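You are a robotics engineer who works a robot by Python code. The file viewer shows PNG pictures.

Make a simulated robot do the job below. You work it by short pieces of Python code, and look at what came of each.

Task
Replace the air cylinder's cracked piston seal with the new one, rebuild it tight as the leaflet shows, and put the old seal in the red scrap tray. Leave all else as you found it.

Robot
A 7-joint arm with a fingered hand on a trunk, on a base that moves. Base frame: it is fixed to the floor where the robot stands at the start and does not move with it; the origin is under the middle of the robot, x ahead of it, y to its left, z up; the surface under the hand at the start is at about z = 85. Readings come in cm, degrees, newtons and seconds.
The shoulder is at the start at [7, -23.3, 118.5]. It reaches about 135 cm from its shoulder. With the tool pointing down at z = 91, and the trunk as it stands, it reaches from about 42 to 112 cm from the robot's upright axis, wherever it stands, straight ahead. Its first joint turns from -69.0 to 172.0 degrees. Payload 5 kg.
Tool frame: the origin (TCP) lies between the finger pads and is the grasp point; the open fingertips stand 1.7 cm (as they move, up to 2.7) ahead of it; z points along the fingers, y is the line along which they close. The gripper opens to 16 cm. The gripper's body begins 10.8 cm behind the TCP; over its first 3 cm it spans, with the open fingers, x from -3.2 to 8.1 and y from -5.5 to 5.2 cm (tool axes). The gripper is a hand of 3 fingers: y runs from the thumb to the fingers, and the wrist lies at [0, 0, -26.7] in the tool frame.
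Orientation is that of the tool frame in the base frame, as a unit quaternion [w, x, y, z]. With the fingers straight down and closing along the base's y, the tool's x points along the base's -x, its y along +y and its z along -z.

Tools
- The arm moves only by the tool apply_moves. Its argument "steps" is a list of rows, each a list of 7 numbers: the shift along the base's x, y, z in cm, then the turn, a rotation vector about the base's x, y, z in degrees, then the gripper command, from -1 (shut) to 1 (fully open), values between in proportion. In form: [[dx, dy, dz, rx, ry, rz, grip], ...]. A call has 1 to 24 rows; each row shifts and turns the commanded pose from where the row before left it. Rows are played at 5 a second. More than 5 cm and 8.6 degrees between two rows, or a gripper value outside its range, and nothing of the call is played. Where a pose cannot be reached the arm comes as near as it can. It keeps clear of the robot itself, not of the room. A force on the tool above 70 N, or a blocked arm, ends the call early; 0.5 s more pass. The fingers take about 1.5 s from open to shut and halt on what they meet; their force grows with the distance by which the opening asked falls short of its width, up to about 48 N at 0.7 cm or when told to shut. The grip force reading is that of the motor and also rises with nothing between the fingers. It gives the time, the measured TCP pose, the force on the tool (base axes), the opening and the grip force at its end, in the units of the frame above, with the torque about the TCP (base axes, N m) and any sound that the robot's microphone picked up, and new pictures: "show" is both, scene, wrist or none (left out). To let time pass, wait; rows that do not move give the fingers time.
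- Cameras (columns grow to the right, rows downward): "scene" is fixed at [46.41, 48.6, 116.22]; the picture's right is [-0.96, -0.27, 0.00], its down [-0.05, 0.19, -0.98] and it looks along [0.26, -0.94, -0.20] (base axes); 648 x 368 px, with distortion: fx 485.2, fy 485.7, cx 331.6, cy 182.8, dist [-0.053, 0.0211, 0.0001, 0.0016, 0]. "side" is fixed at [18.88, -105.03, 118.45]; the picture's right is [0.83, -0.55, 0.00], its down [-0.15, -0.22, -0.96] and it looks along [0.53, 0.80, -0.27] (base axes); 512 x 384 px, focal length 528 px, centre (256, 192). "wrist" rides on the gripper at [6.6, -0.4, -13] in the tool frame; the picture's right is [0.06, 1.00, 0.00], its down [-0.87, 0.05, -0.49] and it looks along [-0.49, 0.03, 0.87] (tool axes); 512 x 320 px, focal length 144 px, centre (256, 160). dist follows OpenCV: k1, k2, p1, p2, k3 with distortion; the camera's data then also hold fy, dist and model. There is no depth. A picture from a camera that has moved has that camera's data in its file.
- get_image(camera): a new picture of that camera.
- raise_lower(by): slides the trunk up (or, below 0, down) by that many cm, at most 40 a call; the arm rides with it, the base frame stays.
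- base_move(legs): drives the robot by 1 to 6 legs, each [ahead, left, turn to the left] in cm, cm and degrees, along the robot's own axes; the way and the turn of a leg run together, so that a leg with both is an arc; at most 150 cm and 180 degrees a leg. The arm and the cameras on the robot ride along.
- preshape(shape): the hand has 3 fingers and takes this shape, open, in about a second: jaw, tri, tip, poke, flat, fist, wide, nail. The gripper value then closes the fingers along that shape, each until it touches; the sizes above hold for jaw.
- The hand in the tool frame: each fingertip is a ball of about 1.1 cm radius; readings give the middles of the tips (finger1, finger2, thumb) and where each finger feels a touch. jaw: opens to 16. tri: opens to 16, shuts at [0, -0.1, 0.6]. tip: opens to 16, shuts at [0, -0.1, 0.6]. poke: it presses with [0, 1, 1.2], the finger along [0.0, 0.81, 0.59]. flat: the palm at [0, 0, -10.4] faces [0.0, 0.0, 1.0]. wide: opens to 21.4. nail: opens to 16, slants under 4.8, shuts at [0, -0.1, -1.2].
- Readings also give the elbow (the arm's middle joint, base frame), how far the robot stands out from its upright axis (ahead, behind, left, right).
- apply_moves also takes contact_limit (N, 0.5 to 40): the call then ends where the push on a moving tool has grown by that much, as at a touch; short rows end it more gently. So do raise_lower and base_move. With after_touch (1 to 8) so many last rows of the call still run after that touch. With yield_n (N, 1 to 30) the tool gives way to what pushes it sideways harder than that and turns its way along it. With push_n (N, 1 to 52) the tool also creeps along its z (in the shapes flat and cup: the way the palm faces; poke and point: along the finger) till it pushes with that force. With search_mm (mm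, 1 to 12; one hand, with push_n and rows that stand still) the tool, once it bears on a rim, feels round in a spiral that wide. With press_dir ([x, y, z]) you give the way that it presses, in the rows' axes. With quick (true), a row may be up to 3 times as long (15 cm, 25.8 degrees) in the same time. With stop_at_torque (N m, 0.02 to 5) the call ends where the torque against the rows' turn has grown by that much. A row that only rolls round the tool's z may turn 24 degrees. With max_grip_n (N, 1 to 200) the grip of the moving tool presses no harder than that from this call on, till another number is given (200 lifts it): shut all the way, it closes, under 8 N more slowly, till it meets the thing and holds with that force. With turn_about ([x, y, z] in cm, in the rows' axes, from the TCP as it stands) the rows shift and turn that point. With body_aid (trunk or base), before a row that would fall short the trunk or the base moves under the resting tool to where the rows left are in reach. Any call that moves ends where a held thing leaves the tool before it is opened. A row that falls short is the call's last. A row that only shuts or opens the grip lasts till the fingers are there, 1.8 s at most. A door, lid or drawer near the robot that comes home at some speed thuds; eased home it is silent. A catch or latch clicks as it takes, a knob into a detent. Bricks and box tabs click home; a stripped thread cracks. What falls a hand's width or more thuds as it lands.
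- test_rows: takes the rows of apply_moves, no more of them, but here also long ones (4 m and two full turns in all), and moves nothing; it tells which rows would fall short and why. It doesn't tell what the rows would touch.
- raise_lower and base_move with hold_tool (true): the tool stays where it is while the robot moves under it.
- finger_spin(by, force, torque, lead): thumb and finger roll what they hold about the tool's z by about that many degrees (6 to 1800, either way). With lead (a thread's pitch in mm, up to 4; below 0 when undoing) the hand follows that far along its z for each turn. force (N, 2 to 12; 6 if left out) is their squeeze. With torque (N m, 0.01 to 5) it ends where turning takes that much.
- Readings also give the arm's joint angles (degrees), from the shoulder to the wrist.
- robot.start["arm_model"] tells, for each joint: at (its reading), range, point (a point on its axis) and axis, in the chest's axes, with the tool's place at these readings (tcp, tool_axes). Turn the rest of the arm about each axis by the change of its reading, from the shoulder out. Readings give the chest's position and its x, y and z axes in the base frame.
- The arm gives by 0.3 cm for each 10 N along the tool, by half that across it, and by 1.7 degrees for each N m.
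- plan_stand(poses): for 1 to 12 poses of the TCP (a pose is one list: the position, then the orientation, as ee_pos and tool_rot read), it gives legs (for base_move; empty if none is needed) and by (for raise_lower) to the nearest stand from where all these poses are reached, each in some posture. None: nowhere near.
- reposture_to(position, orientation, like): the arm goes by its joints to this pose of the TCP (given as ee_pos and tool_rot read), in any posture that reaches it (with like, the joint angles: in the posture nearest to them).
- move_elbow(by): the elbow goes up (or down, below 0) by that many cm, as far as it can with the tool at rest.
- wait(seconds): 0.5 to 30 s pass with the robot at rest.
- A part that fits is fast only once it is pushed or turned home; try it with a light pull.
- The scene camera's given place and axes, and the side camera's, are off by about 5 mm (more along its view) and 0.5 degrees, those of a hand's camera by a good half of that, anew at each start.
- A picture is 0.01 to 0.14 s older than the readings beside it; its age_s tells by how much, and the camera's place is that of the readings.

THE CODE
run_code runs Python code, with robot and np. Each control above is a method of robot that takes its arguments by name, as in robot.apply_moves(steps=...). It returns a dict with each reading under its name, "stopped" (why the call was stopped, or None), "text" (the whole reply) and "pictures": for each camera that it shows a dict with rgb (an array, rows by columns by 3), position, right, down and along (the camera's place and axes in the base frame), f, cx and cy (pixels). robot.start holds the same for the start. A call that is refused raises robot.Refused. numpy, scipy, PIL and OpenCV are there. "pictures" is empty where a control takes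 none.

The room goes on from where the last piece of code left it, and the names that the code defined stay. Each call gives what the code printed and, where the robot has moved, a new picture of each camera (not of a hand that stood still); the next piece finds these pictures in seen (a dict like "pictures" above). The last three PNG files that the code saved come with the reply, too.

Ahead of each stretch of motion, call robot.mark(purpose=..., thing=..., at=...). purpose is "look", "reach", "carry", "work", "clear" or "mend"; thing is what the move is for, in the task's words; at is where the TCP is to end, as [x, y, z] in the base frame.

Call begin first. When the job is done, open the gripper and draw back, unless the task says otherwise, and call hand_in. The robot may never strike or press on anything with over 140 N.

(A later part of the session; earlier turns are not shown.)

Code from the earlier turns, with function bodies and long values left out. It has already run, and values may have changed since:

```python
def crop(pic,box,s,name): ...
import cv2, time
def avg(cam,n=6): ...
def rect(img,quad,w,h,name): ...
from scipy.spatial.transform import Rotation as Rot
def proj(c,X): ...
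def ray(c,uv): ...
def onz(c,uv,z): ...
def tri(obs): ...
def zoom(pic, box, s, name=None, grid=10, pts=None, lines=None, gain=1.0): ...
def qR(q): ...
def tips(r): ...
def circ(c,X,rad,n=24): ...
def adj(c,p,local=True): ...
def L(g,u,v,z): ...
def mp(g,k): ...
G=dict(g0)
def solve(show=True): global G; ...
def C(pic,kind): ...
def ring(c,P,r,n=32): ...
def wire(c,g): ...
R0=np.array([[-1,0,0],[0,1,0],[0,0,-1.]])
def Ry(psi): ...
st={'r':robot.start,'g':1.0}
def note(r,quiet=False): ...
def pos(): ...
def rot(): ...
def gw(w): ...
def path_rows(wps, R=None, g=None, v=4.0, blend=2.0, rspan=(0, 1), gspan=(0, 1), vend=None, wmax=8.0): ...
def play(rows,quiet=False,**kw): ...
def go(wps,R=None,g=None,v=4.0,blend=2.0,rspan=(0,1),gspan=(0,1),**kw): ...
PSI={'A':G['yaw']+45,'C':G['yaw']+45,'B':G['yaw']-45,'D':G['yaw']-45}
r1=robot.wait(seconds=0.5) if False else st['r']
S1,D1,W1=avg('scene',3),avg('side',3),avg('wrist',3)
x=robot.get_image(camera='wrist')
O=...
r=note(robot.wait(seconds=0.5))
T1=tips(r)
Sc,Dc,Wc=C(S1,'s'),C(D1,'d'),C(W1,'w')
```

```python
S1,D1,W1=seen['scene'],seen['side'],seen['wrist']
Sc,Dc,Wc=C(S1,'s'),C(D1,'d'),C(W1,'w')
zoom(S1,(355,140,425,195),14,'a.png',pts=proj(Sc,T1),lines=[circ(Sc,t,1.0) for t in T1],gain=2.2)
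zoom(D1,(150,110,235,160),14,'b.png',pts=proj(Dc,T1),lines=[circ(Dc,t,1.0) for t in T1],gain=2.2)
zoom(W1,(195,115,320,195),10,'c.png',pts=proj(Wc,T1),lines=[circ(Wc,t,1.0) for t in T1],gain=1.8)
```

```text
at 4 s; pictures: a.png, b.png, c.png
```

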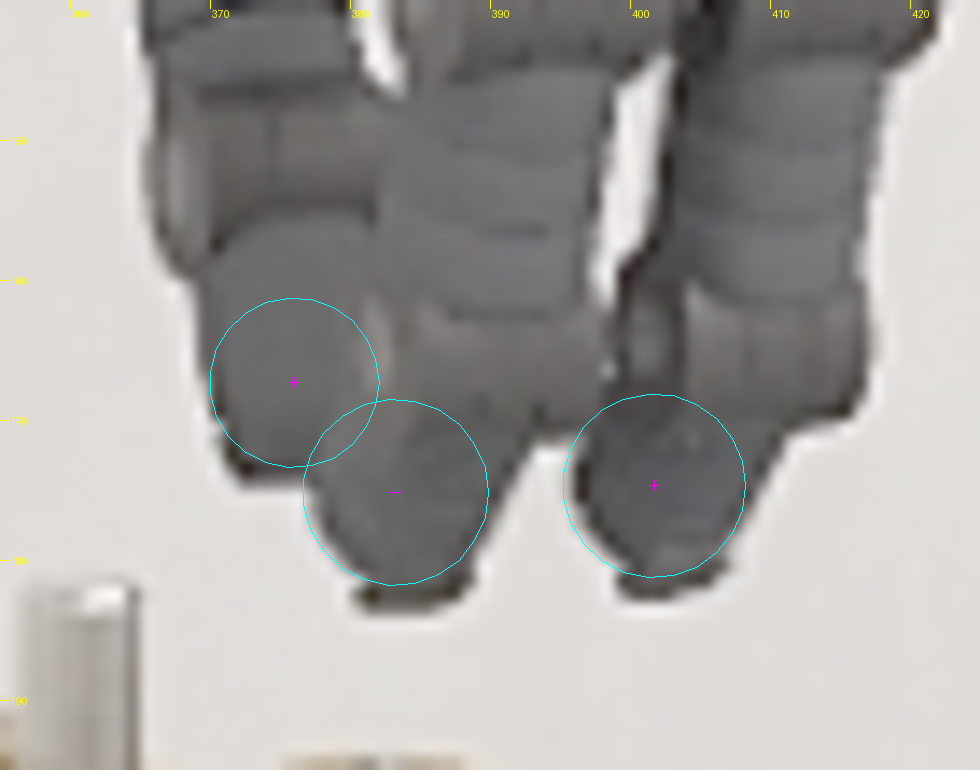

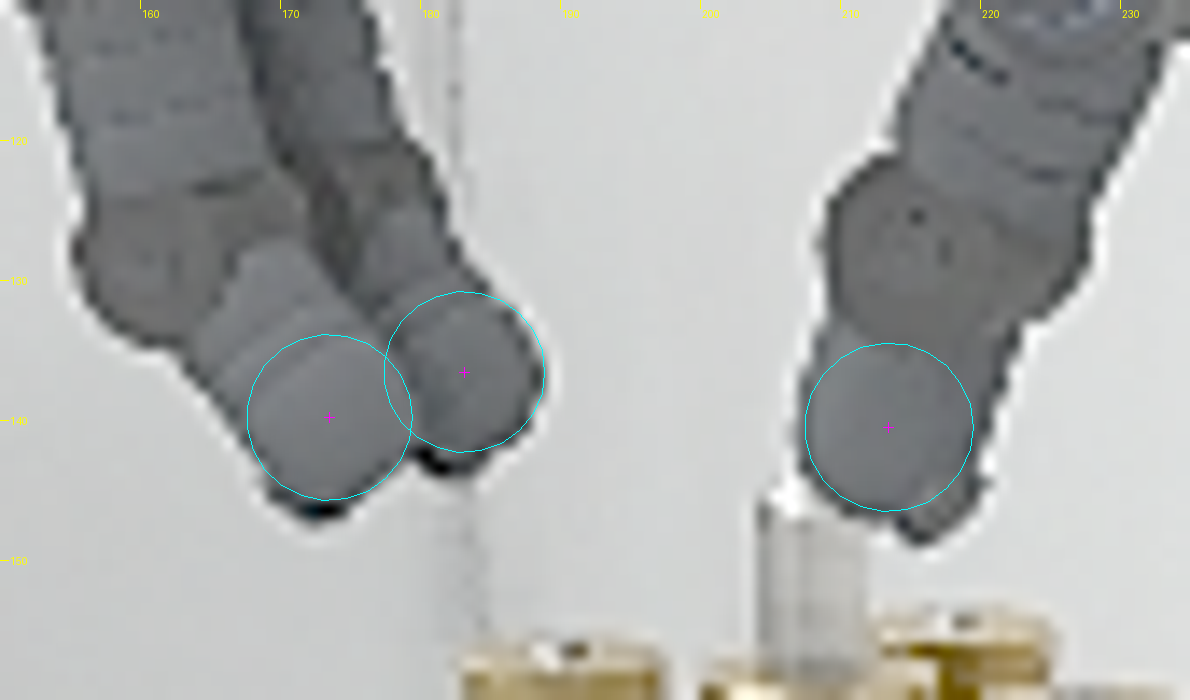

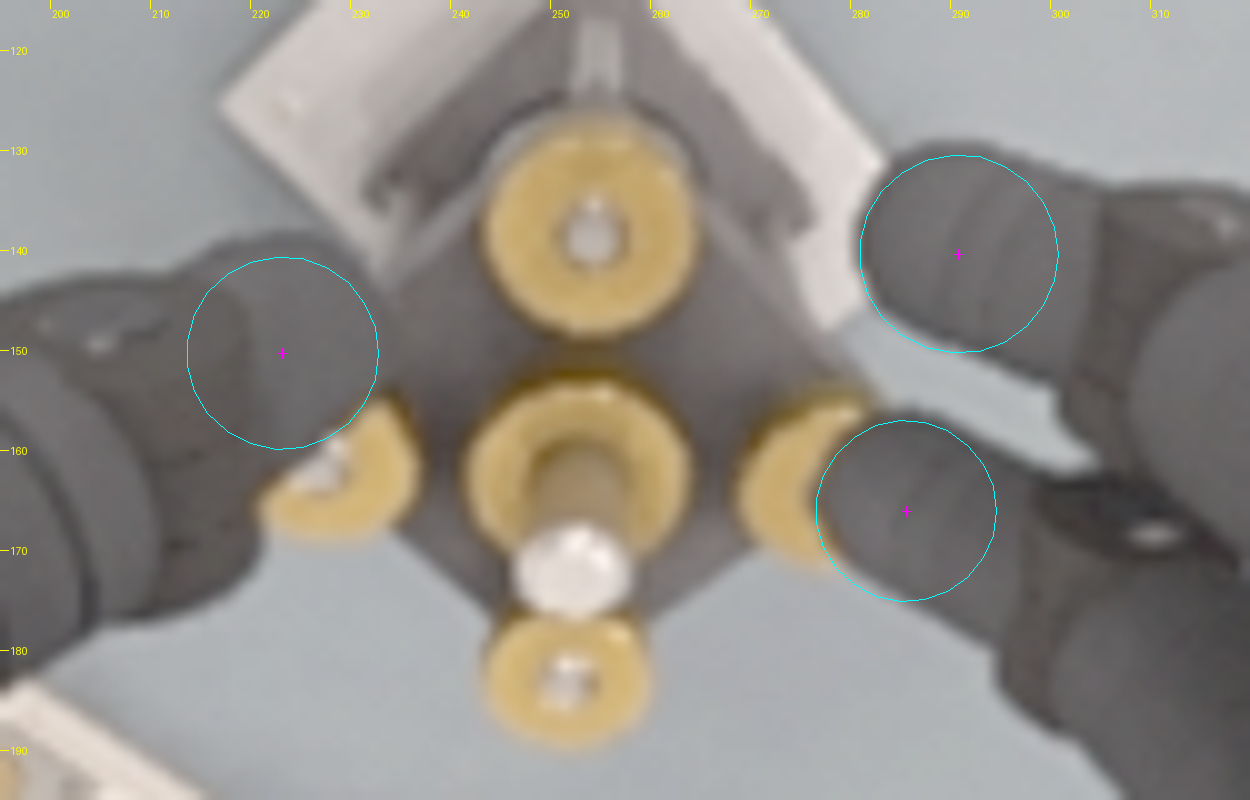

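```python
O+=[('s',S1,T1[0],(402.1,174.9),.6),('s',S1,T1[1],(383.5,175.4),.6),('d',D1,T1[1],(183.1,136.6),.5),('d',D1,T1[0],(173.3,139.8),.5),('d',D1,T1[2],(213.6,140.3),.6),('w',W1,T1[0],(290.8,139.6),.7),('w',W1,T1[1],(285.4,165.4),.7)]
s=solve()
def tcp_for(P,R,off=(0,0.34,0.58)): return np.array(P)-R@np.array(off)
RA=Ry(PSI['A']+8)
nA=mp(G,'nA'); tA=tcp_for([nA[0],nA[1],98.72],RA); print(tA)
robot.mark(purpose='reach',thing='first tie-rod nut',at=list(tA))
go([tA+[0,0,1.8]],RA,gw(3.3),v=1.2)
r=go([tA],RA,v=0.5,contact_limit=3)
```

```text
{'s': array([-0.45, -0.02,  0.14, -0.06, -0.27,  0.01]), 'd': array([ 0.4 , -0.04, -0.09, -0.09,  0.01,  0.14]), 'w': array([ 0.03,  0.16, -0.16, -0.07, -0.15, -0.08])}
{'cx': (np.float64(62.86), np.float64(0.04)), 'cy': (np.float64(-24.66), np.float64(0.06)), 'yaw': (np.float64(-12.31), np.float64(0.24)), 'a': (np.float64(2.61), np.float64(0.02)), 'znut': (np.float64(98.93), np.float64(0.05)), 'zrod': (np.float64(101.27), np.float64(0.06)), 'px': (np.float64(5.0), np.float64(0.03)), 'py': (np.float64(6.51), np.float64(0.05)), 'zp': (np.float64(85.78), np.float64(0.1)), 'hb': (np.float64(3.45), np.float64(0.02)), 'zb': (np.float64(87.92), np.float64(0.1)), 'zc0': (np.float64(95.68), np.float64(0.06)), 'zc1': (np.float64(97.57), np.float64(0.07))}
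rms 0.5231478914602189
[ 59.97 -26.91  99.3 ]
t 5.1 pos [60.12, -27.01, 101.11] ypr [41.   0.1 -0.1] F [0.9, 0.1, -0.3] M [0.04, -0.01, 0.0] w 3.23 ff 0.2 STOP: None
    fingertips: [[1.5, 2.58, 0.6], [-1.54, 2.59, 0.65], [-0.03, -2.79, 0.51]] | joints allow a turn about the tool's z of: [140.0, -200.0]
t 6.8 pos [59.9, -26.96, 99.13] ypr [40.7 -0.3  0. ] F [-0.9, 0.4, -0.2] M [0.05, 0.01, 0.01] w 3.28 ff 0.0 STOP: None
    fingertips: [[1.5, 2.61, 0.59], [-1.5, 2.6, 0.62], [-0.03, -2.79, 0.51]] | touch: [-, [-1.83, 2.49, 1.79], -] | joints allow a turn about the tool's z of: [130.0, -210.0]
at 7 s; pictures: scene, wrist, side
```

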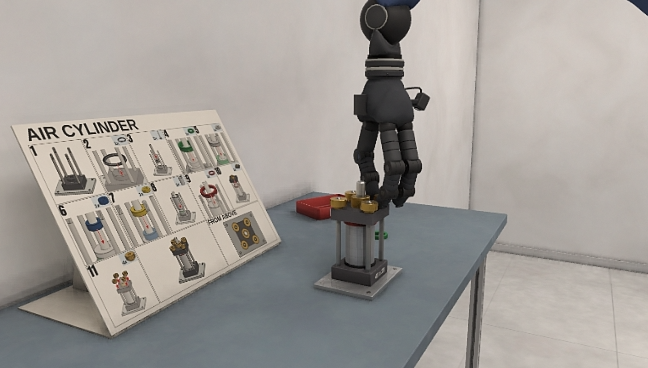

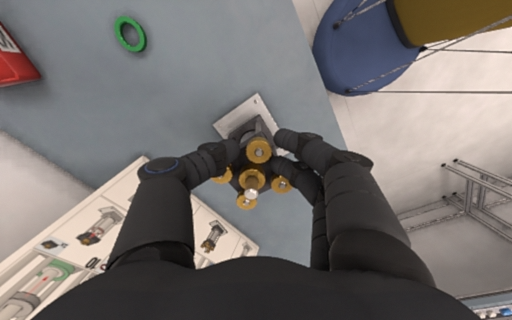

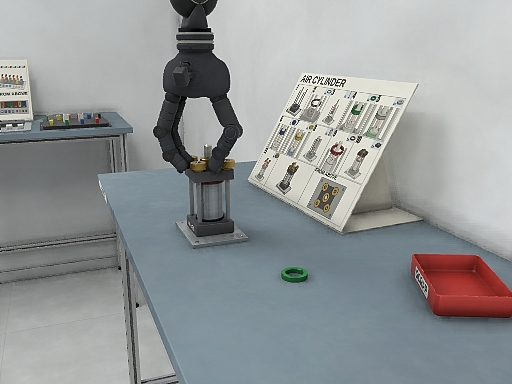

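```python
def loc(X,g=None):
    g=g or G; X=np.atleast_2d(X); t=np.radians(g['yaw']); d=X[:,:2]-[g['cx'],g['cy']]
    return np.c_[d[:,0]*np.cos(t)+d[:,1]*np.sin(t),-d[:,0]*np.sin(t)+d[:,1]*np.cos(t),X[:,2]].squeeze()
def t2b(p): return pos()+rot()@np.array(p)
def b2t(p): return rot().T@(np.array(p)-pos())
print(loc(t2b([-1.83,2.49,1.79])), loc(tips(st['r'])), b2t(mp(G,'nA')), st['r'].get('touch'))
def show(box_s=None,box_d=None,box_w=None,fl=None,fp=None,gain=1.5,src=None,tipc=True):
    src=src or seen; T=tips(st['r'])
    for cam,kind,box,nm in (('scene','s',box_s,'a.png'),('side','d',box_d,'b.png'),('wrist','w',box_w,'c.png')):
        if box is None: continue
        c=C(src[cam],kind); s=max(2,int(min(1100/(box[2]-box[0]),900/(box[3]-box[1]))))
        Ls=[circ(c,t,r_) for t,r_ in zip(T,(1.03,1.03,1.17))] if tipc else []
        if fl: Ls+=fl(c)
        zoom(src[cam],box,s,nm,lines=Ls,pts=proj(c,fp) if fp is not None else None,gain=gain)
def nutl(c): 
    return [ring(c,mp(G,'n'+k),1.32) for k in 'ABCD']+[ring(c,mp(G,'rod'),.7),proj(c,[mp(G,'c1'+k) for k in 'ABCDA'])]
show((325,170,420,230),(160,135,245,190),(205,110,310,215),nutl)
```

```text
[-3.29  0.09 97.35] [[-5.39 -2.51 98.53]
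 [-3.58 -0.11 98.52]
 [-0.15 -4.53 98.62]] [-0.09  0.33  0.2 ] [None, [-1.83, 2.49, 1.79], None]
at 7 s; pictures: a.png, b.png, c.png
```

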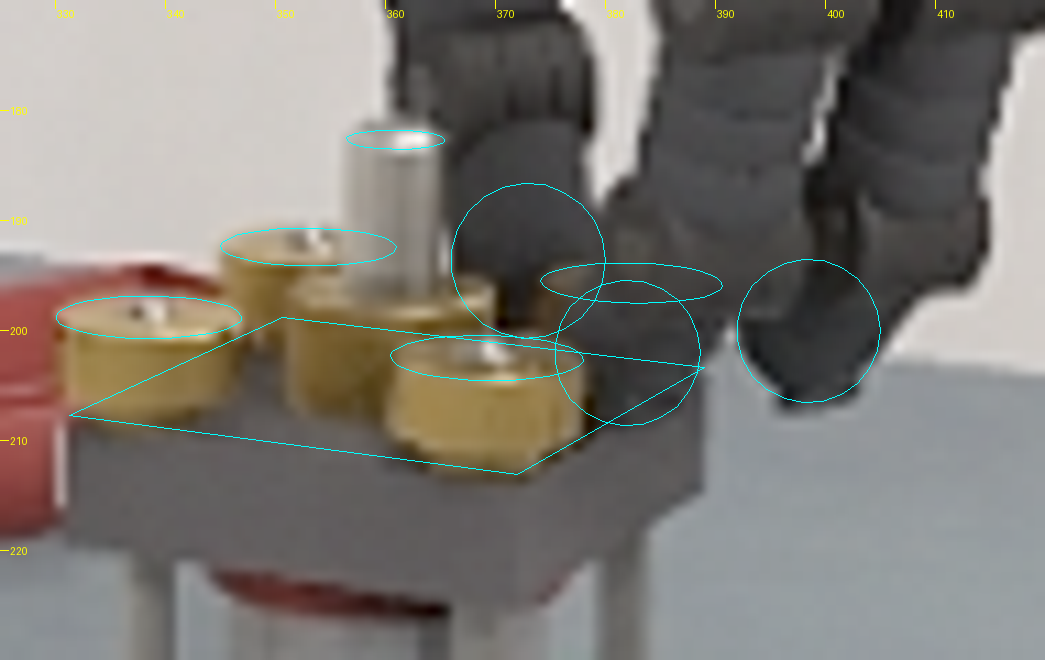

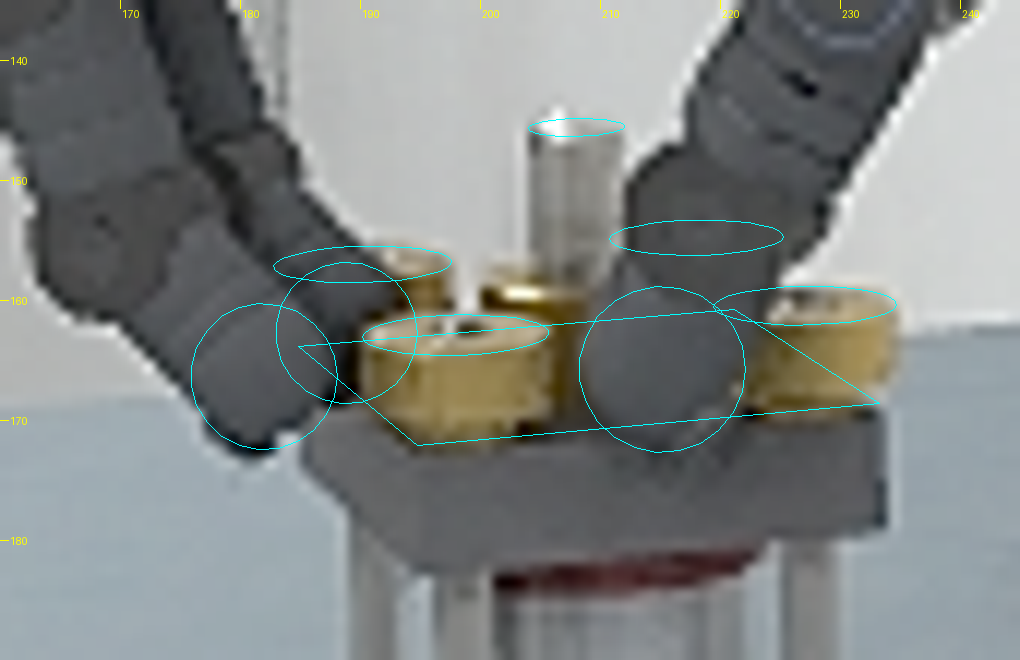

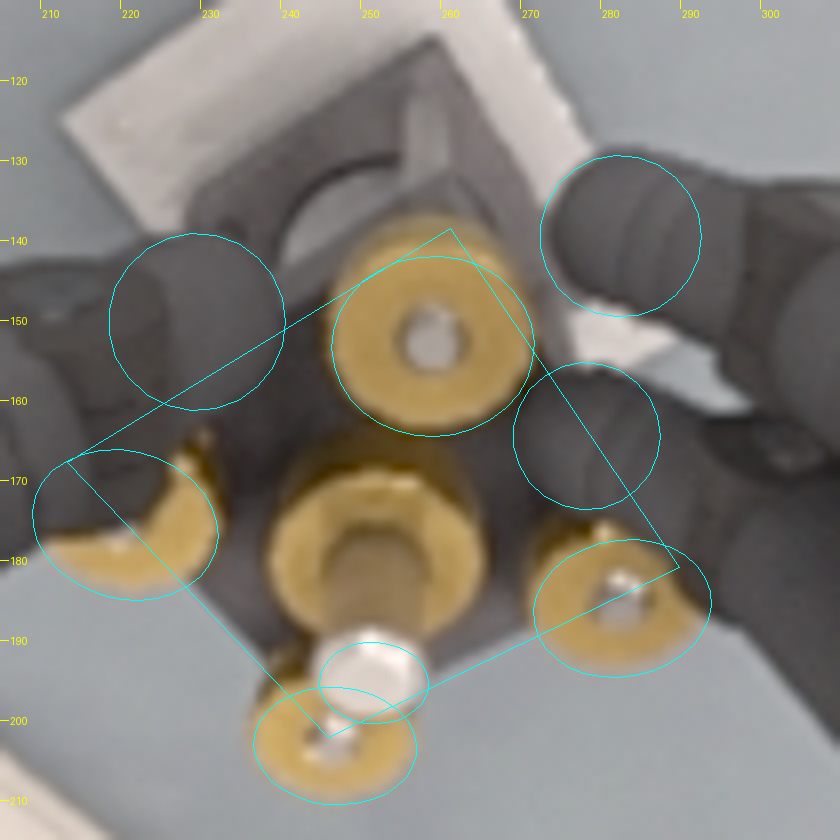

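```python
robot.mark(purpose='work',thing='first tie-rod nut',at=list(tA))
d=rot()@np.array([-0.05,0,0])+[0,0,0.18]
r=play([list(d)+[0,0,0,st['g']],[0,0,0,0,0,0,-1],[0,0,0,0,0,0,-1]],max_grip_n=25)
def fitc(r):
    t=np.array([x for x in r['touch'] if x is not None],float)
    if len(t)==3:
        A=np.c_[2*t[:,:2],np.ones(3)]; s=np.linalg.solve(A,(t[:,:2]**2).sum(1)); c=s[:2]; rad=np.sqrt(s[2]+c@c)
        print('touch circle: tool',c,'r',round(rad,2),'base',t2b([c[0],c[1],t[:,2].mean()]))
        return c,rad
fitc(r)
```

```text
t 8.2 pos [59.91, -27.01, 99.34] ypr [40.7 -0.3  0. ] F [0.4, -1.7, 0.0] M [0.03, 0.04, 0.02] w 1.5 ff 25.0 STOP: None
    mean force: [-0.13, -1.14, -0.14] | fingertips: [[1.48, 1.69, 0.47], [-1.49, 1.83, 0.6], [-0.08, -1.75, 0.39]] | touch: [[0.93, 1.23, 0.51], [-1.0, 1.26, 0.63], [-0.08, -0.83, 0.34]] | joints allow a turn about the tool's z of: [130.0, -210.0]
touch circle: tool [-0.05  0.43] r 1.26 base [ 59.67 -26.65  98.85]
at 8 s; pictures: scene, wrist, side
```

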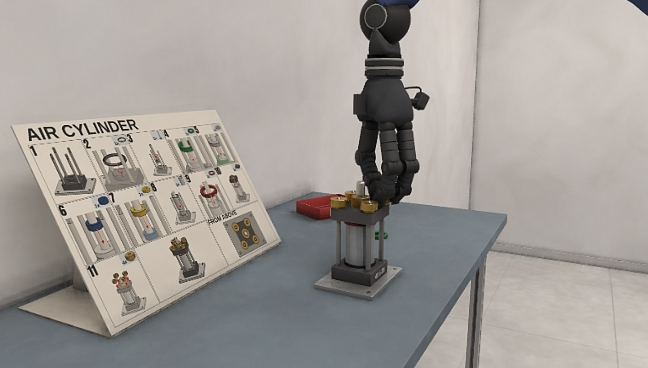

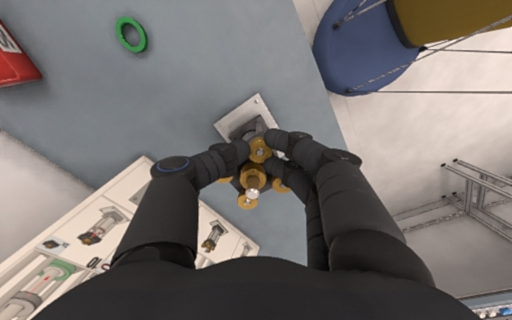

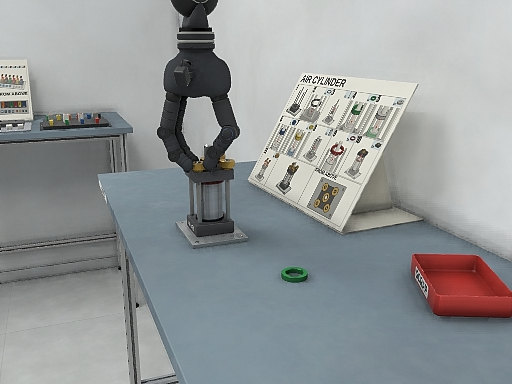

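```python
ta=list(rot()@np.array([-0.05,0.43,0]))
r=play([[0,0,0,0,0,2,-1]]*3,turn_about=ta,stop_at_torque=0.6)
fitc(r)
ta=list(rot()@np.array([-0.05,0.43,0]))
r=play([[0,0,0,0,0,2.5,-1]]*3,turn_about=ta,stop_at_torque=0.6)
fitc(r)
```

```text
t 9.1 pos [59.95, -26.97, 99.35] ypr [46.4 -0.1  0.2] F [0.1, -6.4, 0.4] M [0.01, -0.02, 0.02] w 1.5 ff 25.0 STOP: None
    fingertips: [[1.48, 1.69, 0.47], [-1.49, 1.83, 0.6], [-0.08, -1.75, 0.39]] | touch: [[0.91, 1.19, 0.58], [-1.03, 1.07, 0.56], [-0.07, -0.95, 0.38]] | joints allow a turn about the tool's z of: [140.0, -200.0]
touch circle: tool [-0.01  0.32] r 1.27 base [ 59.73 -26.74  98.84]
t 9.9 pos [59.89, -26.92, 99.25] ypr [53.8 -0.1  0.1] F [-0.4, -8.0, -0.2] M [-0.02, 0.01, -0.02] w 1.5 ff 24.6 STOP: None
    fingertips: [[1.48, 1.69, 0.47], [-1.49, 1.83, 0.6], [0.01, -1.79, 0.47]] | touch: [[0.83, 1.17, 0.5], [-1.04, 1.13, 0.65], [-0.1, -0.91, 0.36]] | joints allow a turn about the tool's z of: [150.0, -190.0]
touch circle: tool [-0.09  0.33] r 1.24 base [ 59.67 -26.65  98.75]
at 10 s; pictures: scene, wrist, side
```

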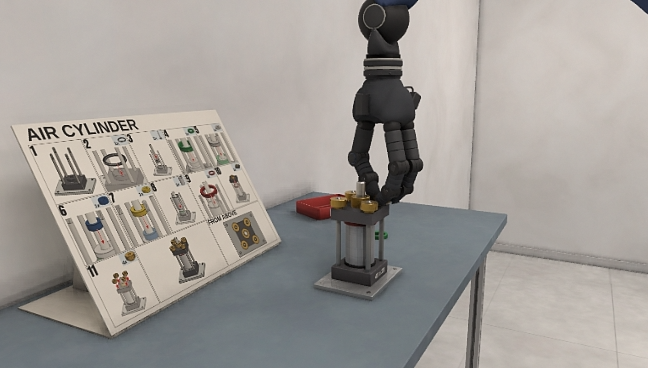

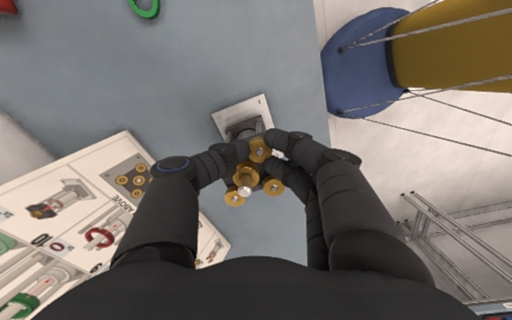

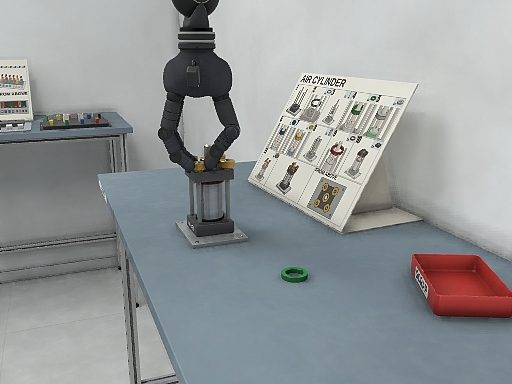

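```python
r=note(robot.finger_spin(by=-20,force=6,lead=-1.5)); print(r['text'])
```

```text
t 15.1 pos [59.9, -26.86, 99.43] ypr [74.  -0.2 -0.1] F [0.1, -0.5, 0.2] M [0.03, 0.0, -0.01] w 2.18 ff 0.0 STOP: None
    mean force: [0.49, 0.77, -0.24] | fingertips: [[1.36, 2.17, 0.56], [-1.5, 2.19, 0.72], [-0.04, -2.34, 0.51]] | fingers rolled: -20.0 | strokes: 1
time: 15.1
ee_pos: [59.9, -26.86, 99.43]
tool_rot: [0.002, -0.602, 0.799, 0.0]
force: [0.1, -0.5, 0.2]
mean force: [0.49, 0.77, -0.24]
torque: [0.03, 0.0, -0.01]
gripper_width: 2.18
finger_force: 0.0
shape: tip
fingertips: [[1.36, 2.17, 0.56], [-1.5, 2.19, 0.72], [-0.04, -2.34, 0.51]]
joint angles: [-33.4, 141.0, 37.0, 128.3, -56.4, 25.1, 2.9]
elbow: [34.35, -56.52, 154.56]
trunk travel left (down, up): [-57.5, 36.5]
robot x, y, heading: [-0.01, 0.06, -0.2]
stands out: [67.8, 28.0, 28.0, 67.3]
chest position: [0.46, -0.52, 118.6]
chest axes: [[1.0, 0.0, -0.0034], [0.0, 1.0, 0.0041], [0.0034, -0.0041, 1.0]]
fingers rolled: -20.0
strokes: 1
at 15 s; pictures: scene, wrist, side
```

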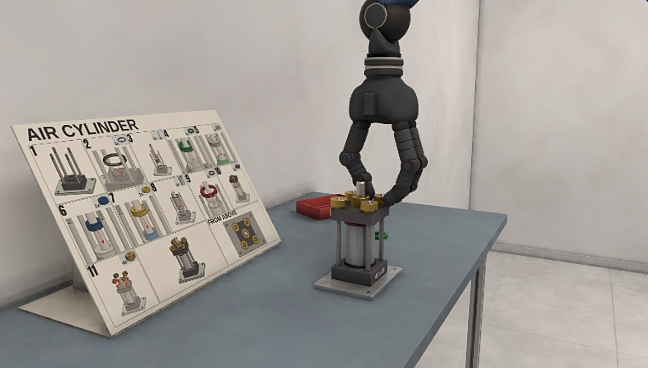

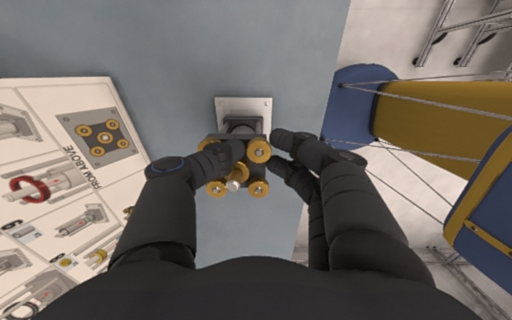

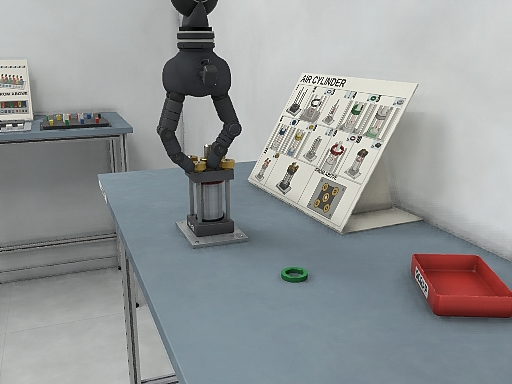

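```python
def yaw(): return Rot.from_matrix(rot()@R0.T).as_euler('ZYX',degrees=True)[0]
OFF=np.array([0,0.36,0])
NUT={k:mp(G,'n'+k)[:2]+[-0.05,0] for k in 'ABCD'}
turned={'A':33.0,'B':0,'C':0,'D':0}
def rolls(a,g):
    n=int(np.ceil(abs(a)/15)); return [[0,0,0,0,0,a/n,g]]*n
def stroke(k,z,sgn=1,lift=0.2,grip=10,first=False,lo=0,hi=42,wo=2.25,**kw):
    # sgn=1 undoes (anticlockwise from above). z: TCP height at which the nut is gripped
    p0,p1=(PSI[k]+lo,PSI[k]+hi) if sgn>0 else (PSI[k]+hi,PSI[k]+lo)
    rows=[]; go_=gw(wo)
    if not first:
        if st['g']<go_-1e-6: rows.append([0,0,0,0,0,0,go_])
        c=t2b(OFF); d=np.r_[0.5*(NUT[k]-c[:2]),z-c[2]]; d[:2]=np.clip(d[:2],-.1,.1)
        a=p0-yaw(); a1=np.clip(a,-7,7)
        rows+=[list(d)+[0,0,a1,go_]]+rolls(a-2*a1,go_)+[[0,0,0,0,0,a1,go_]]
    else: p0=yaw()
    rows.append([0,0,0,0,0,0,-1])
    a=p1-p0; a1=7*np.sign(a)
    rows+=[[0,0,0,0,0,a1,-1]]+rolls(a-2*a1,-1)+[[0,0,lift,0,0,a1,-1]]
    r=play(rows,quiet=True,turn_about=list(rot()@OFF),max_grip_n=grip,**kw)
    turned[k]+=yaw()-p0
    tt=[None if t is None else t[2] for t in (r.get('touch') or [])]
    print(k,'t',r['time'],'turned %.0f'%turned[k],'c',t2b(OFF),'yaw %.1f'%(yaw()-PSI[k]),'F',r['force'],'Mz',r['torque'][2],'w',r['gripper_width'],'ff',r['finger_force'],'tz',tt,r['stopped'] or '',r.get('sound',''))
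    return r
robot.mark(purpose='work',thing='first tie-rod nut',at=list(tA))
for i in range(2): r=stroke('A',99.28)
print(r['text'])
```

```text
A t 18.5 turned 75 c [ 59.84 -26.91  99.36] yaw 42.2 F [1.2, -0.8, -2.6] Mz 0.01 w 1.28 ff 9.7 tz [0.5, 0.59, 0.45]  
A t 22.4 turned 117 c [ 59.66 -26.72  99.51] yaw 42.1 F [1.1, -3.2, -1.6] Mz -0.01 w 1.49 ff 10.1 tz [0.67, 0.62, 0.5]  
time: 22.4
ee_pos: [60.01, -26.81, 99.51]
tool_rot: [0.001, -0.607, 0.794, 0.001]
force: [1.1, -3.2, -1.6]
torque: [-0.03, -0.05, -0.01]
gripper_width: 1.49
finger_force: 10.1
shape: tip
fingertips: [[1.5, 1.71, 0.67], [-1.51, 1.94, 0.54], [0.02, -1.89, 0.37]]
touch: [[0.85, 1.32, 0.67], [-1.19, 1.26, 0.62], [0.05, -0.87, 0.5]]
joint angles: [-37.6, 137.7, 43.8, 128.0, -62.9, 24.4, 1.4]
elbow: [35.66, -59.27, 151.29]
joints allow a turn about the tool's z of: [170.0, -170.0]
trunk travel left (down, up): [-57.5, 36.5]
robot x, y, heading: [-0.01, 0.06, -0.2]
stands out: [67.6, 28.0, 28.0, 69.7]
chest position: [0.44, -0.5, 118.58]
chest axes: [[1.0, -0.0001, -0.0037], [0.0001, 1.0, 0.0047], [0.0037, -0.0047, 1.0]]
at 22 s; pictures: scene, wrist, side
```

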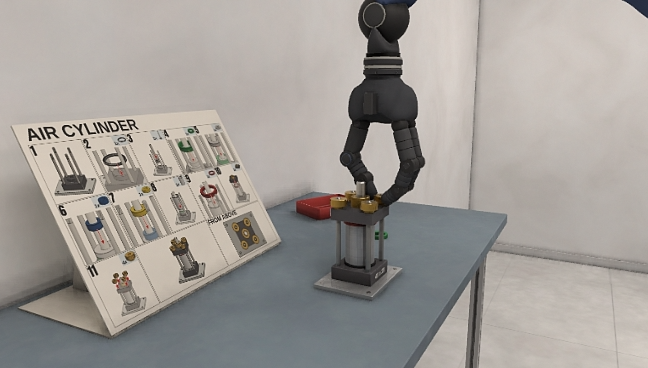

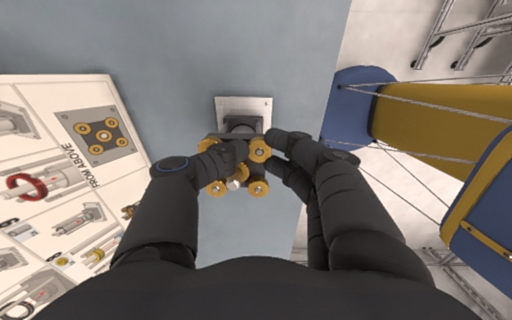

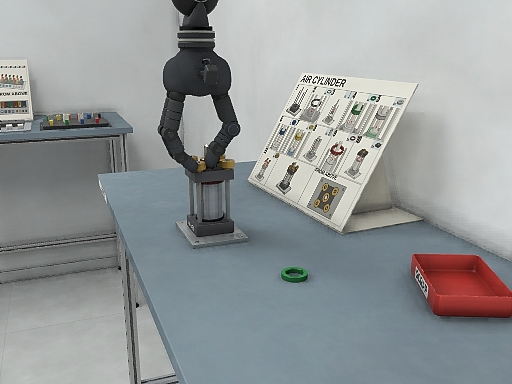

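```python
show((340,175,420,225),(165,140,235,185),(215,120,305,200),nutl,tipc=False,gain=1.8)
```

```text
at 22 s; pictures: a.png, b.png, c.png
```

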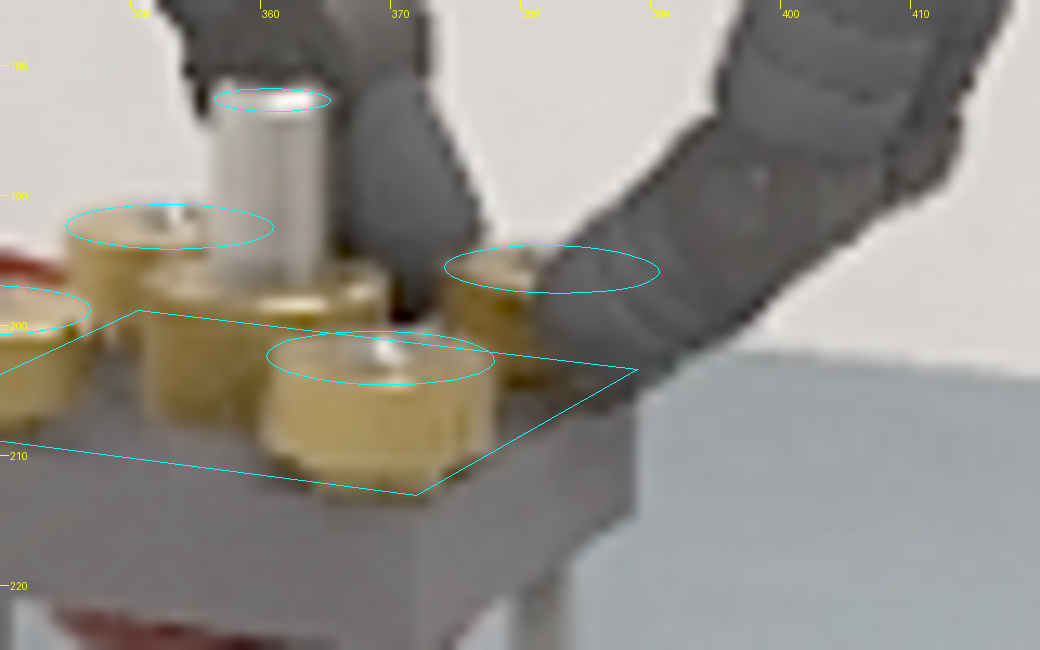

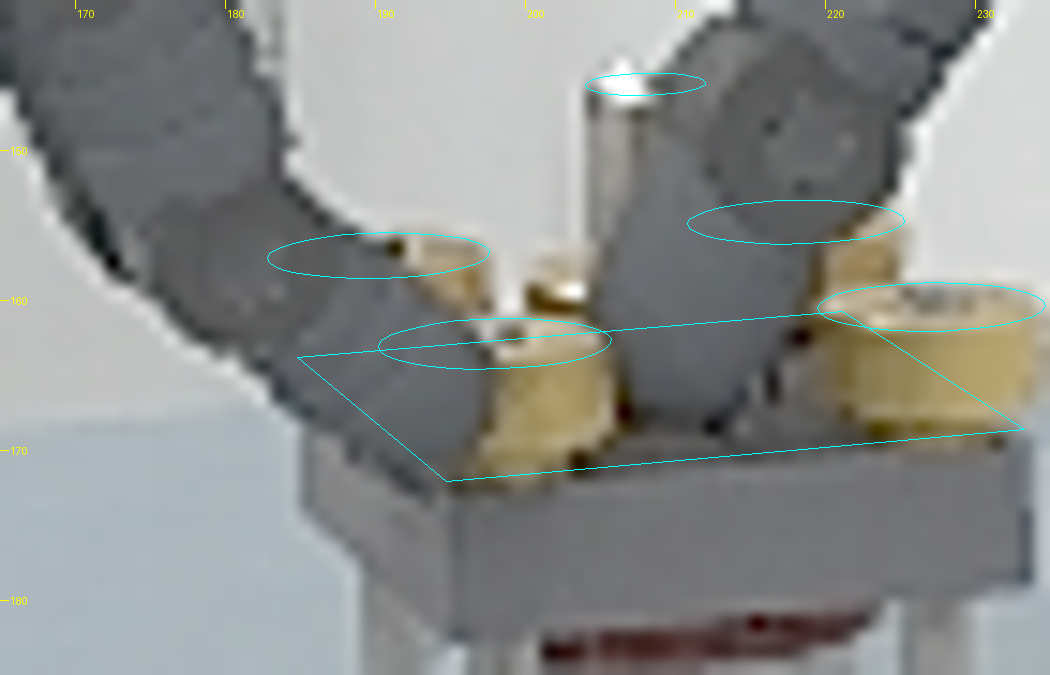

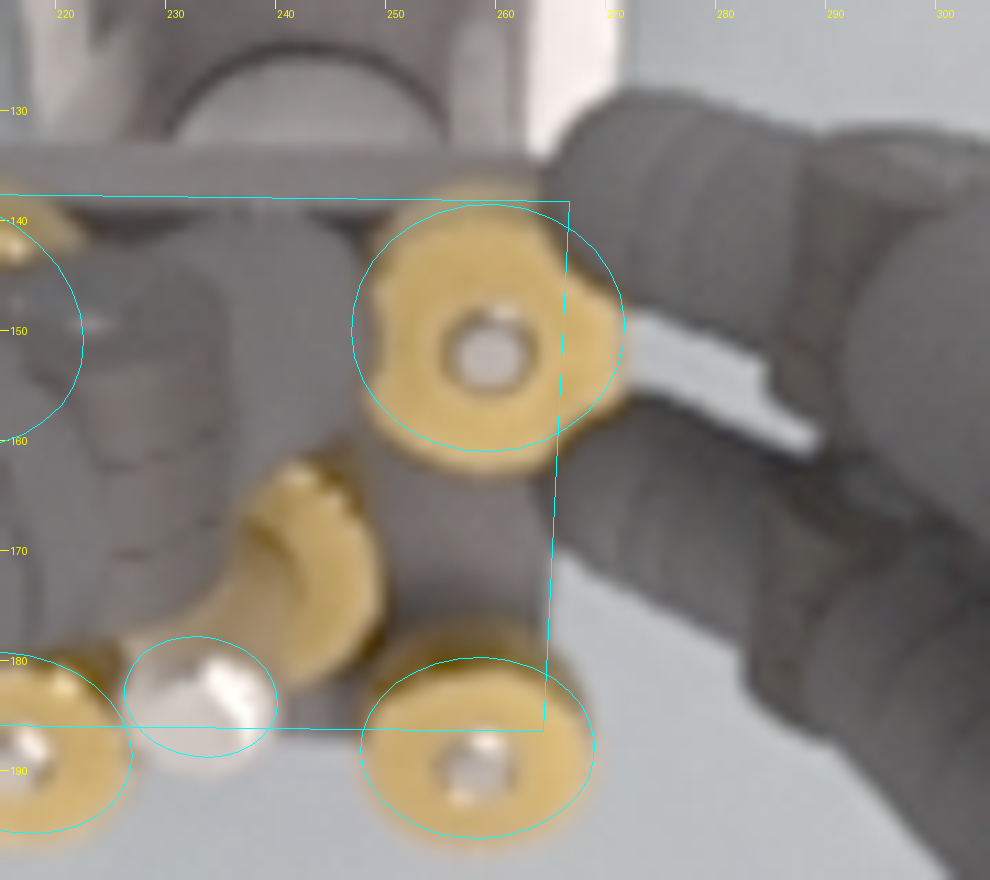

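```python
for i in range(6):
    r=stroke('A',99.25,lift=0.3)
    if r['stopped'] or r['force'][2]>-1.0: break
S2,D2,W2=avg('scene',2),avg('side',2),avg('wrist',2)
show((340,175,420,225),(165,140,235,185),(215,120,305,200),nutl,tipc=False,gain=1.8,src={'scene':S2,'side':D2,'wrist':W2})
```

```text
A t 26.3 turned 159 c [ 59.72 -26.58  99.41] yaw 41.7 F [1.4, -0.7, -2.9] Mz -0.01 w 1.54 ff 9.7 tz [0.62, 0.6, 0.57]  
A t 30.5 turned 201 c [ 59.79 -26.8   99.7 ] yaw 42.0 F [1.9, -1.9, -4.9] Mz -0.03 w 1.41 ff 10.4 tz [0.65, 0.66, 0.65]  
A t 35.0 turned 243 c [ 59.61 -26.67  99.6 ] yaw 42.0 F [3.0, -5.0, -4.2] Mz -0.03 w 1.73 ff 10.1 tz [0.61, 0.54, 0.49]  
A t 39.6 turned 285 c [ 59.65 -26.7   99.61] yaw 42.2 F [1.2, -1.6, -4.0] Mz -0.04 w 1.6 ff 10.2 tz [0.6, 0.5, 0.43]  
A t 43.5 turned 327 c [ 59.72 -26.6   99.45] yaw 42.0 F [0.2, -1.2, -2.0] Mz 0.01 w 1.55 ff 10.4 tz [0.59, 0.47, 0.37]  
A t 47.4 turned 369 c [ 59.7  -26.67  99.51] yaw 41.9 F [-1.1, -0.9, -4.2] Mz -0.02 w 1.63 ff 10.6 tz [0.71, 0.65, 0.43]
at 47 s; pictures: scene, wrist, side, a.png, b.png, c.png
```

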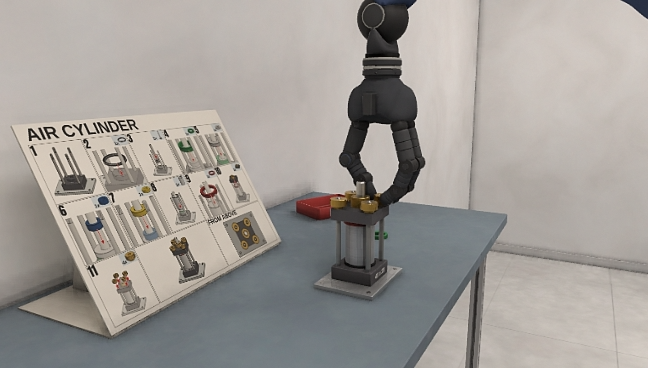

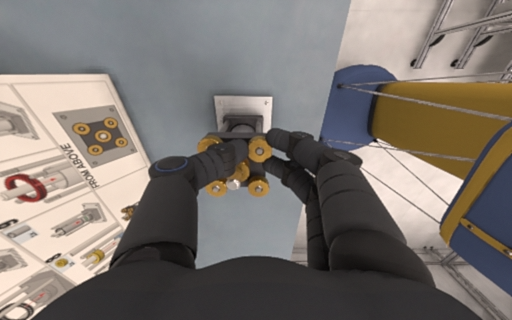

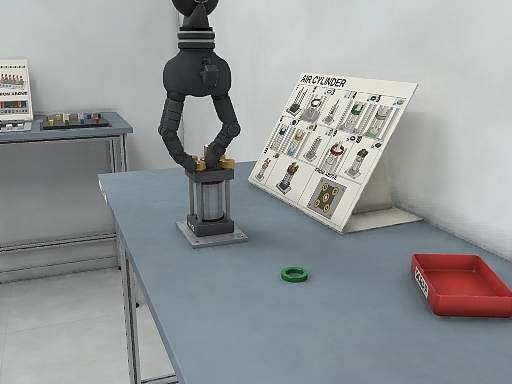

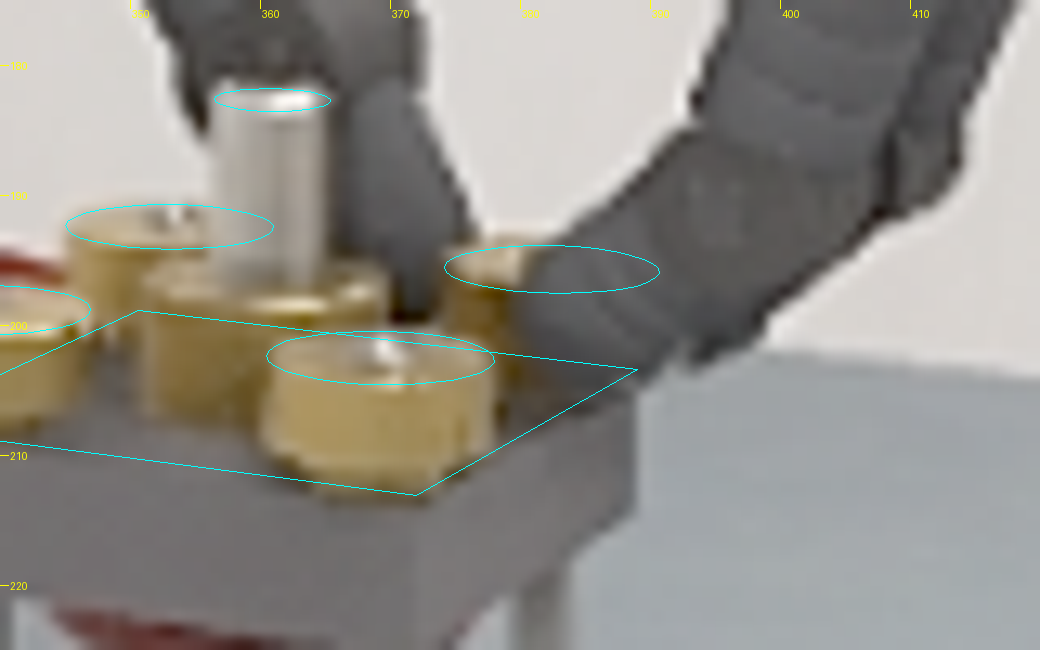

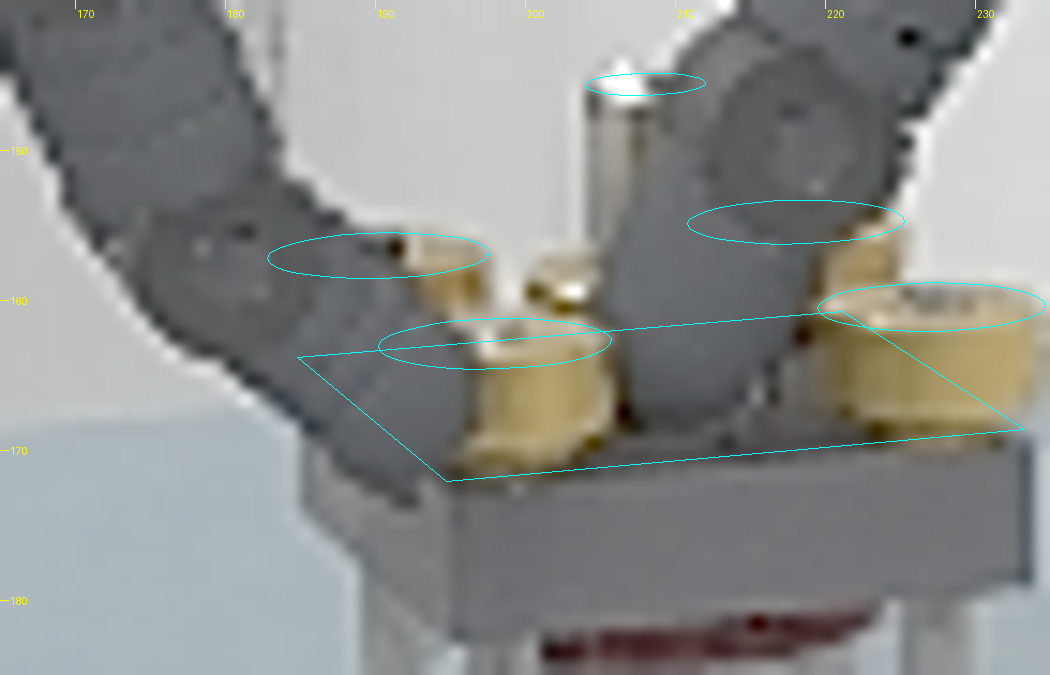

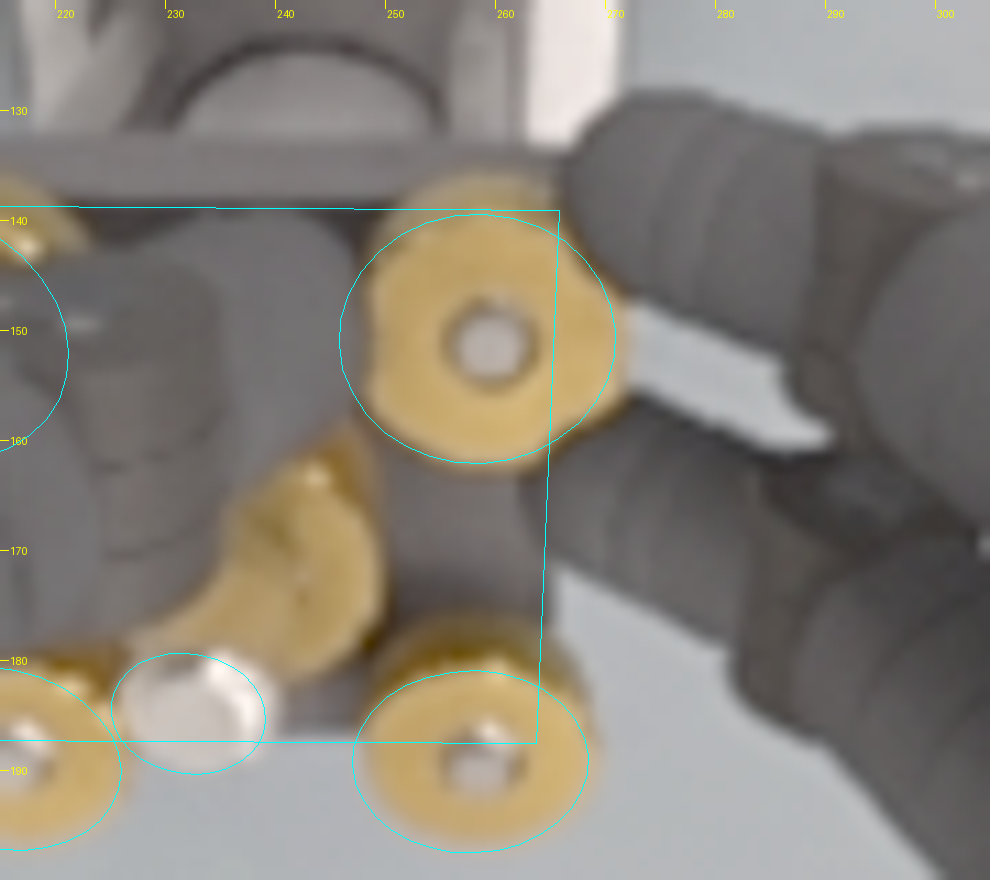

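```python
def free_pose(r):
    R=qR(r['tool_rot']); F=R.T@np.array(r.get('mean force') or r['force']); F[np.abs(F)<1]=0
    return np.array(r['ee_pos'])-R@(F*[.015,.015,.03]),R
st['p'],st['R']=free_pose(st['r']); st['p']=np.r_[NUT['A']+[0.01,0.0],99.58]-st['R']@OFF; st['R']=Ry(PSI['A']+42); st['var']=0.05**2
def pos(): return st['p'].copy()
def rot(): return st['R'].copy()
def mpos(): return np.array(st['r']['ee_pos'],float)
def resync(r):
    st['p'],st['R']=free_pose(r); st['var']=0.08**2
def play(rows,quiet=False,**kw):
    rows=[[float(x) for x in r] for r in rows]
    for i in range(0,len(rows),24):
        ch=rows[i:i+24]
        if kw.get('turn_about') is not None:
            if i==0: ta=rot().T@np.array(kw['turn_about'],float)
            kw['turn_about']=[float(x) for x in rot()@ta]
        else: ta=np.zeros(3)
        r=robot.apply_moves(steps=ch,**kw); st['g']=ch[-1][6]
        p,R=pos(),rot(); q=p+R@ta; dist=0
        for row in ch:
            q=q+row[:3]; R=Rot.from_rotvec(np.radians(row[3:6])).as_matrix()@R
        pn=q-R@ta; dist=np.linalg.norm(pn-p); pm,Rm=free_pose(r)
        if r['stopped'] or kw.get('push_n') or kw.get('yield_n') or np.linalg.norm(pm-pn)>0.6: resync(r)
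        else:
            var=st['var']+0.02**2+min(0.06,0.006*dist)**2; K=var/(var+0.08**2)
            st['p']=pn+K*(pm-pn); st['var']=(1-K)*var
            st['R']=Rot.from_rotvec(0.3*Rot.from_matrix(Rm@R.T).as_rotvec()).as_matrix()@R
        note(r,quiet)
        if r['stopped']: break
    return r
def stroke(k,z,sgn=1,lift=0.3,grip=10,first=False,lo=-2,hi=44,wo=2.25,**kw):
    p0,p1=(PSI[k]+lo,PSI[k]+hi) if sgn>0 else (PSI[k]+hi,PSI[k]+lo)
    rows=[]; go_=gw(wo)
    if not first:
        if st['g']<go_-1e-6: rows.append([0,0,0,0,0,0,go_])
        c=t2b(OFF); d=np.r_[(NUT[k]-c[:2]),z-c[2]]; d[:2]=np.clip(d[:2],-.1,.1)
        a=p0-yaw(); a1=np.clip(a,-7,7)
        rows+=[list(d)+[0,0,a1,go_]]+rolls(a-2*a1,go_)+[[0,0,0,0,0,a1,go_]]
    else: p0=yaw()
    rows.append([0,0,0,0,0,0,-1])
    a=p1-p0; a1=7*np.sign(a)
    rows+=[[0,0,0,0,0,a1,-1]]+rolls(a-2*a1,-1)+[[0,0,lift,0,0,a1,-1]]
    r=play(rows,quiet=True,turn_about=list(rot()@OFF),max_grip_n=grip,**kw)
    turned[k]+=yaw()-p0
    tt=[None if t is None else t[2] for t in (r.get('touch') or [])]
    print(k,'t',r['time'],'turned %.0f'%turned[k],'c',t2b(OFF),'yaw %.1f'%(yaw()-PSI[k]),'F',r['force'],'Mz',r['torque'][2],'w',r['gripper_width'],'ff',r['finger_force'],'tz',tt,r['stopped'] or '',r.get('sound',''))
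    return r
def rolls(a,g):
    n=int(np.ceil(abs(a)/17)); return [[0,0,0,0,0,a/n,g]]*n if n else []
t0=time.time()
for i in range(10):
    r=stroke('A',99.27+max(0,turned['A']-360)/360*0.1)
    if r['stopped'] or r['force'][2]>-1.3: break
print('wall',time.time()-t0)
S2,D2,W2=avg('scene',2),avg('side',2),avg('wrist',2)
show((340,175,420,225),(165,140,235,185),(215,120,305,200),nutl,tipc=False,gain=1.8,src={'scene':S2,'side':D2,'wrist':W2})
```

```text
A t 51.4 turned 415 c [ 59.69 -26.59  99.6 ] yaw 44.0 F [1.2, -3.8, -5.6] Mz -0.02 w 1.47 ff 9.7 tz [0.59, 0.61, 0.47]  
A t 55.7 turned 461 c [ 59.69 -26.62  99.61] yaw 44.0 F [0.1, 2.9, -5.6] Mz -0.03 w 1.22 ff 9.8 tz [0.73, 0.55, 0.43]  
A t 60.2 turned 507 c [ 59.71 -26.62  99.6 ] yaw 43.9 F [0.1, -1.5, -4.6] Mz -0.05 w 1.6 ff 10.0 tz [0.66, 0.6, 0.39]  
A t 64.2 turned 553 c [ 59.69 -26.67  99.6 ] yaw 43.9 F [1.6, 0.4, -3.1] Mz -0.03 w 1.65 ff 9.8 tz [0.62, 0.68, 0.39]  
A t 67.8 turned 599 c [ 59.7  -26.66  99.65] yaw 44.0 F [1.9, -2.7, -4.0] Mz -0.01 w 1.33 ff 10.0 tz [0.59, 0.49, 0.36]  
A t 72.5 turned 645 c [ 59.72 -26.67  99.64] yaw 44.0 F [0.3, 1.5, -4.0] Mz -0.04 w 1.66 ff 9.4 tz [0.55, 0.55, 0.39]  
A t 76.2 turned 691 c [ 59.7  -26.67  99.67] yaw 44.0 F [2.2, -2.4, -4.0] Mz -0.02 w 1.45 ff 9.6 tz [0.52, 0.46, 0.43]  
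A t 81.0 turned 737 c [ 59.71 -26.67  99.66] yaw 44.1 F [2.7, -0.6, -2.7] Mz -0.02 w 1.24 ff 10.0 tz [0.64, 0.51, 0.45]  
A t 84.6 turned 783 c [ 59.71 -26.66  99.67] yaw 44.0 F [1.0, 1.0, -5.3] Mz -0.04 w 1.56 ff 9.9 tz [0.62, 0.61, 0.44]  
A t 89.3 turned 829 c [ 59.69 -26.65  99.7 ] yaw 44.0 F [2.1, -4.8, -3.9] Mz -0.01 w 1.5 ff 9.4 tz [0.53, 0.57, 0.49]  
wall 151.64629220962524
at 89 s; pictures: scene, wrist, side, a.png, b.png, c.png
```

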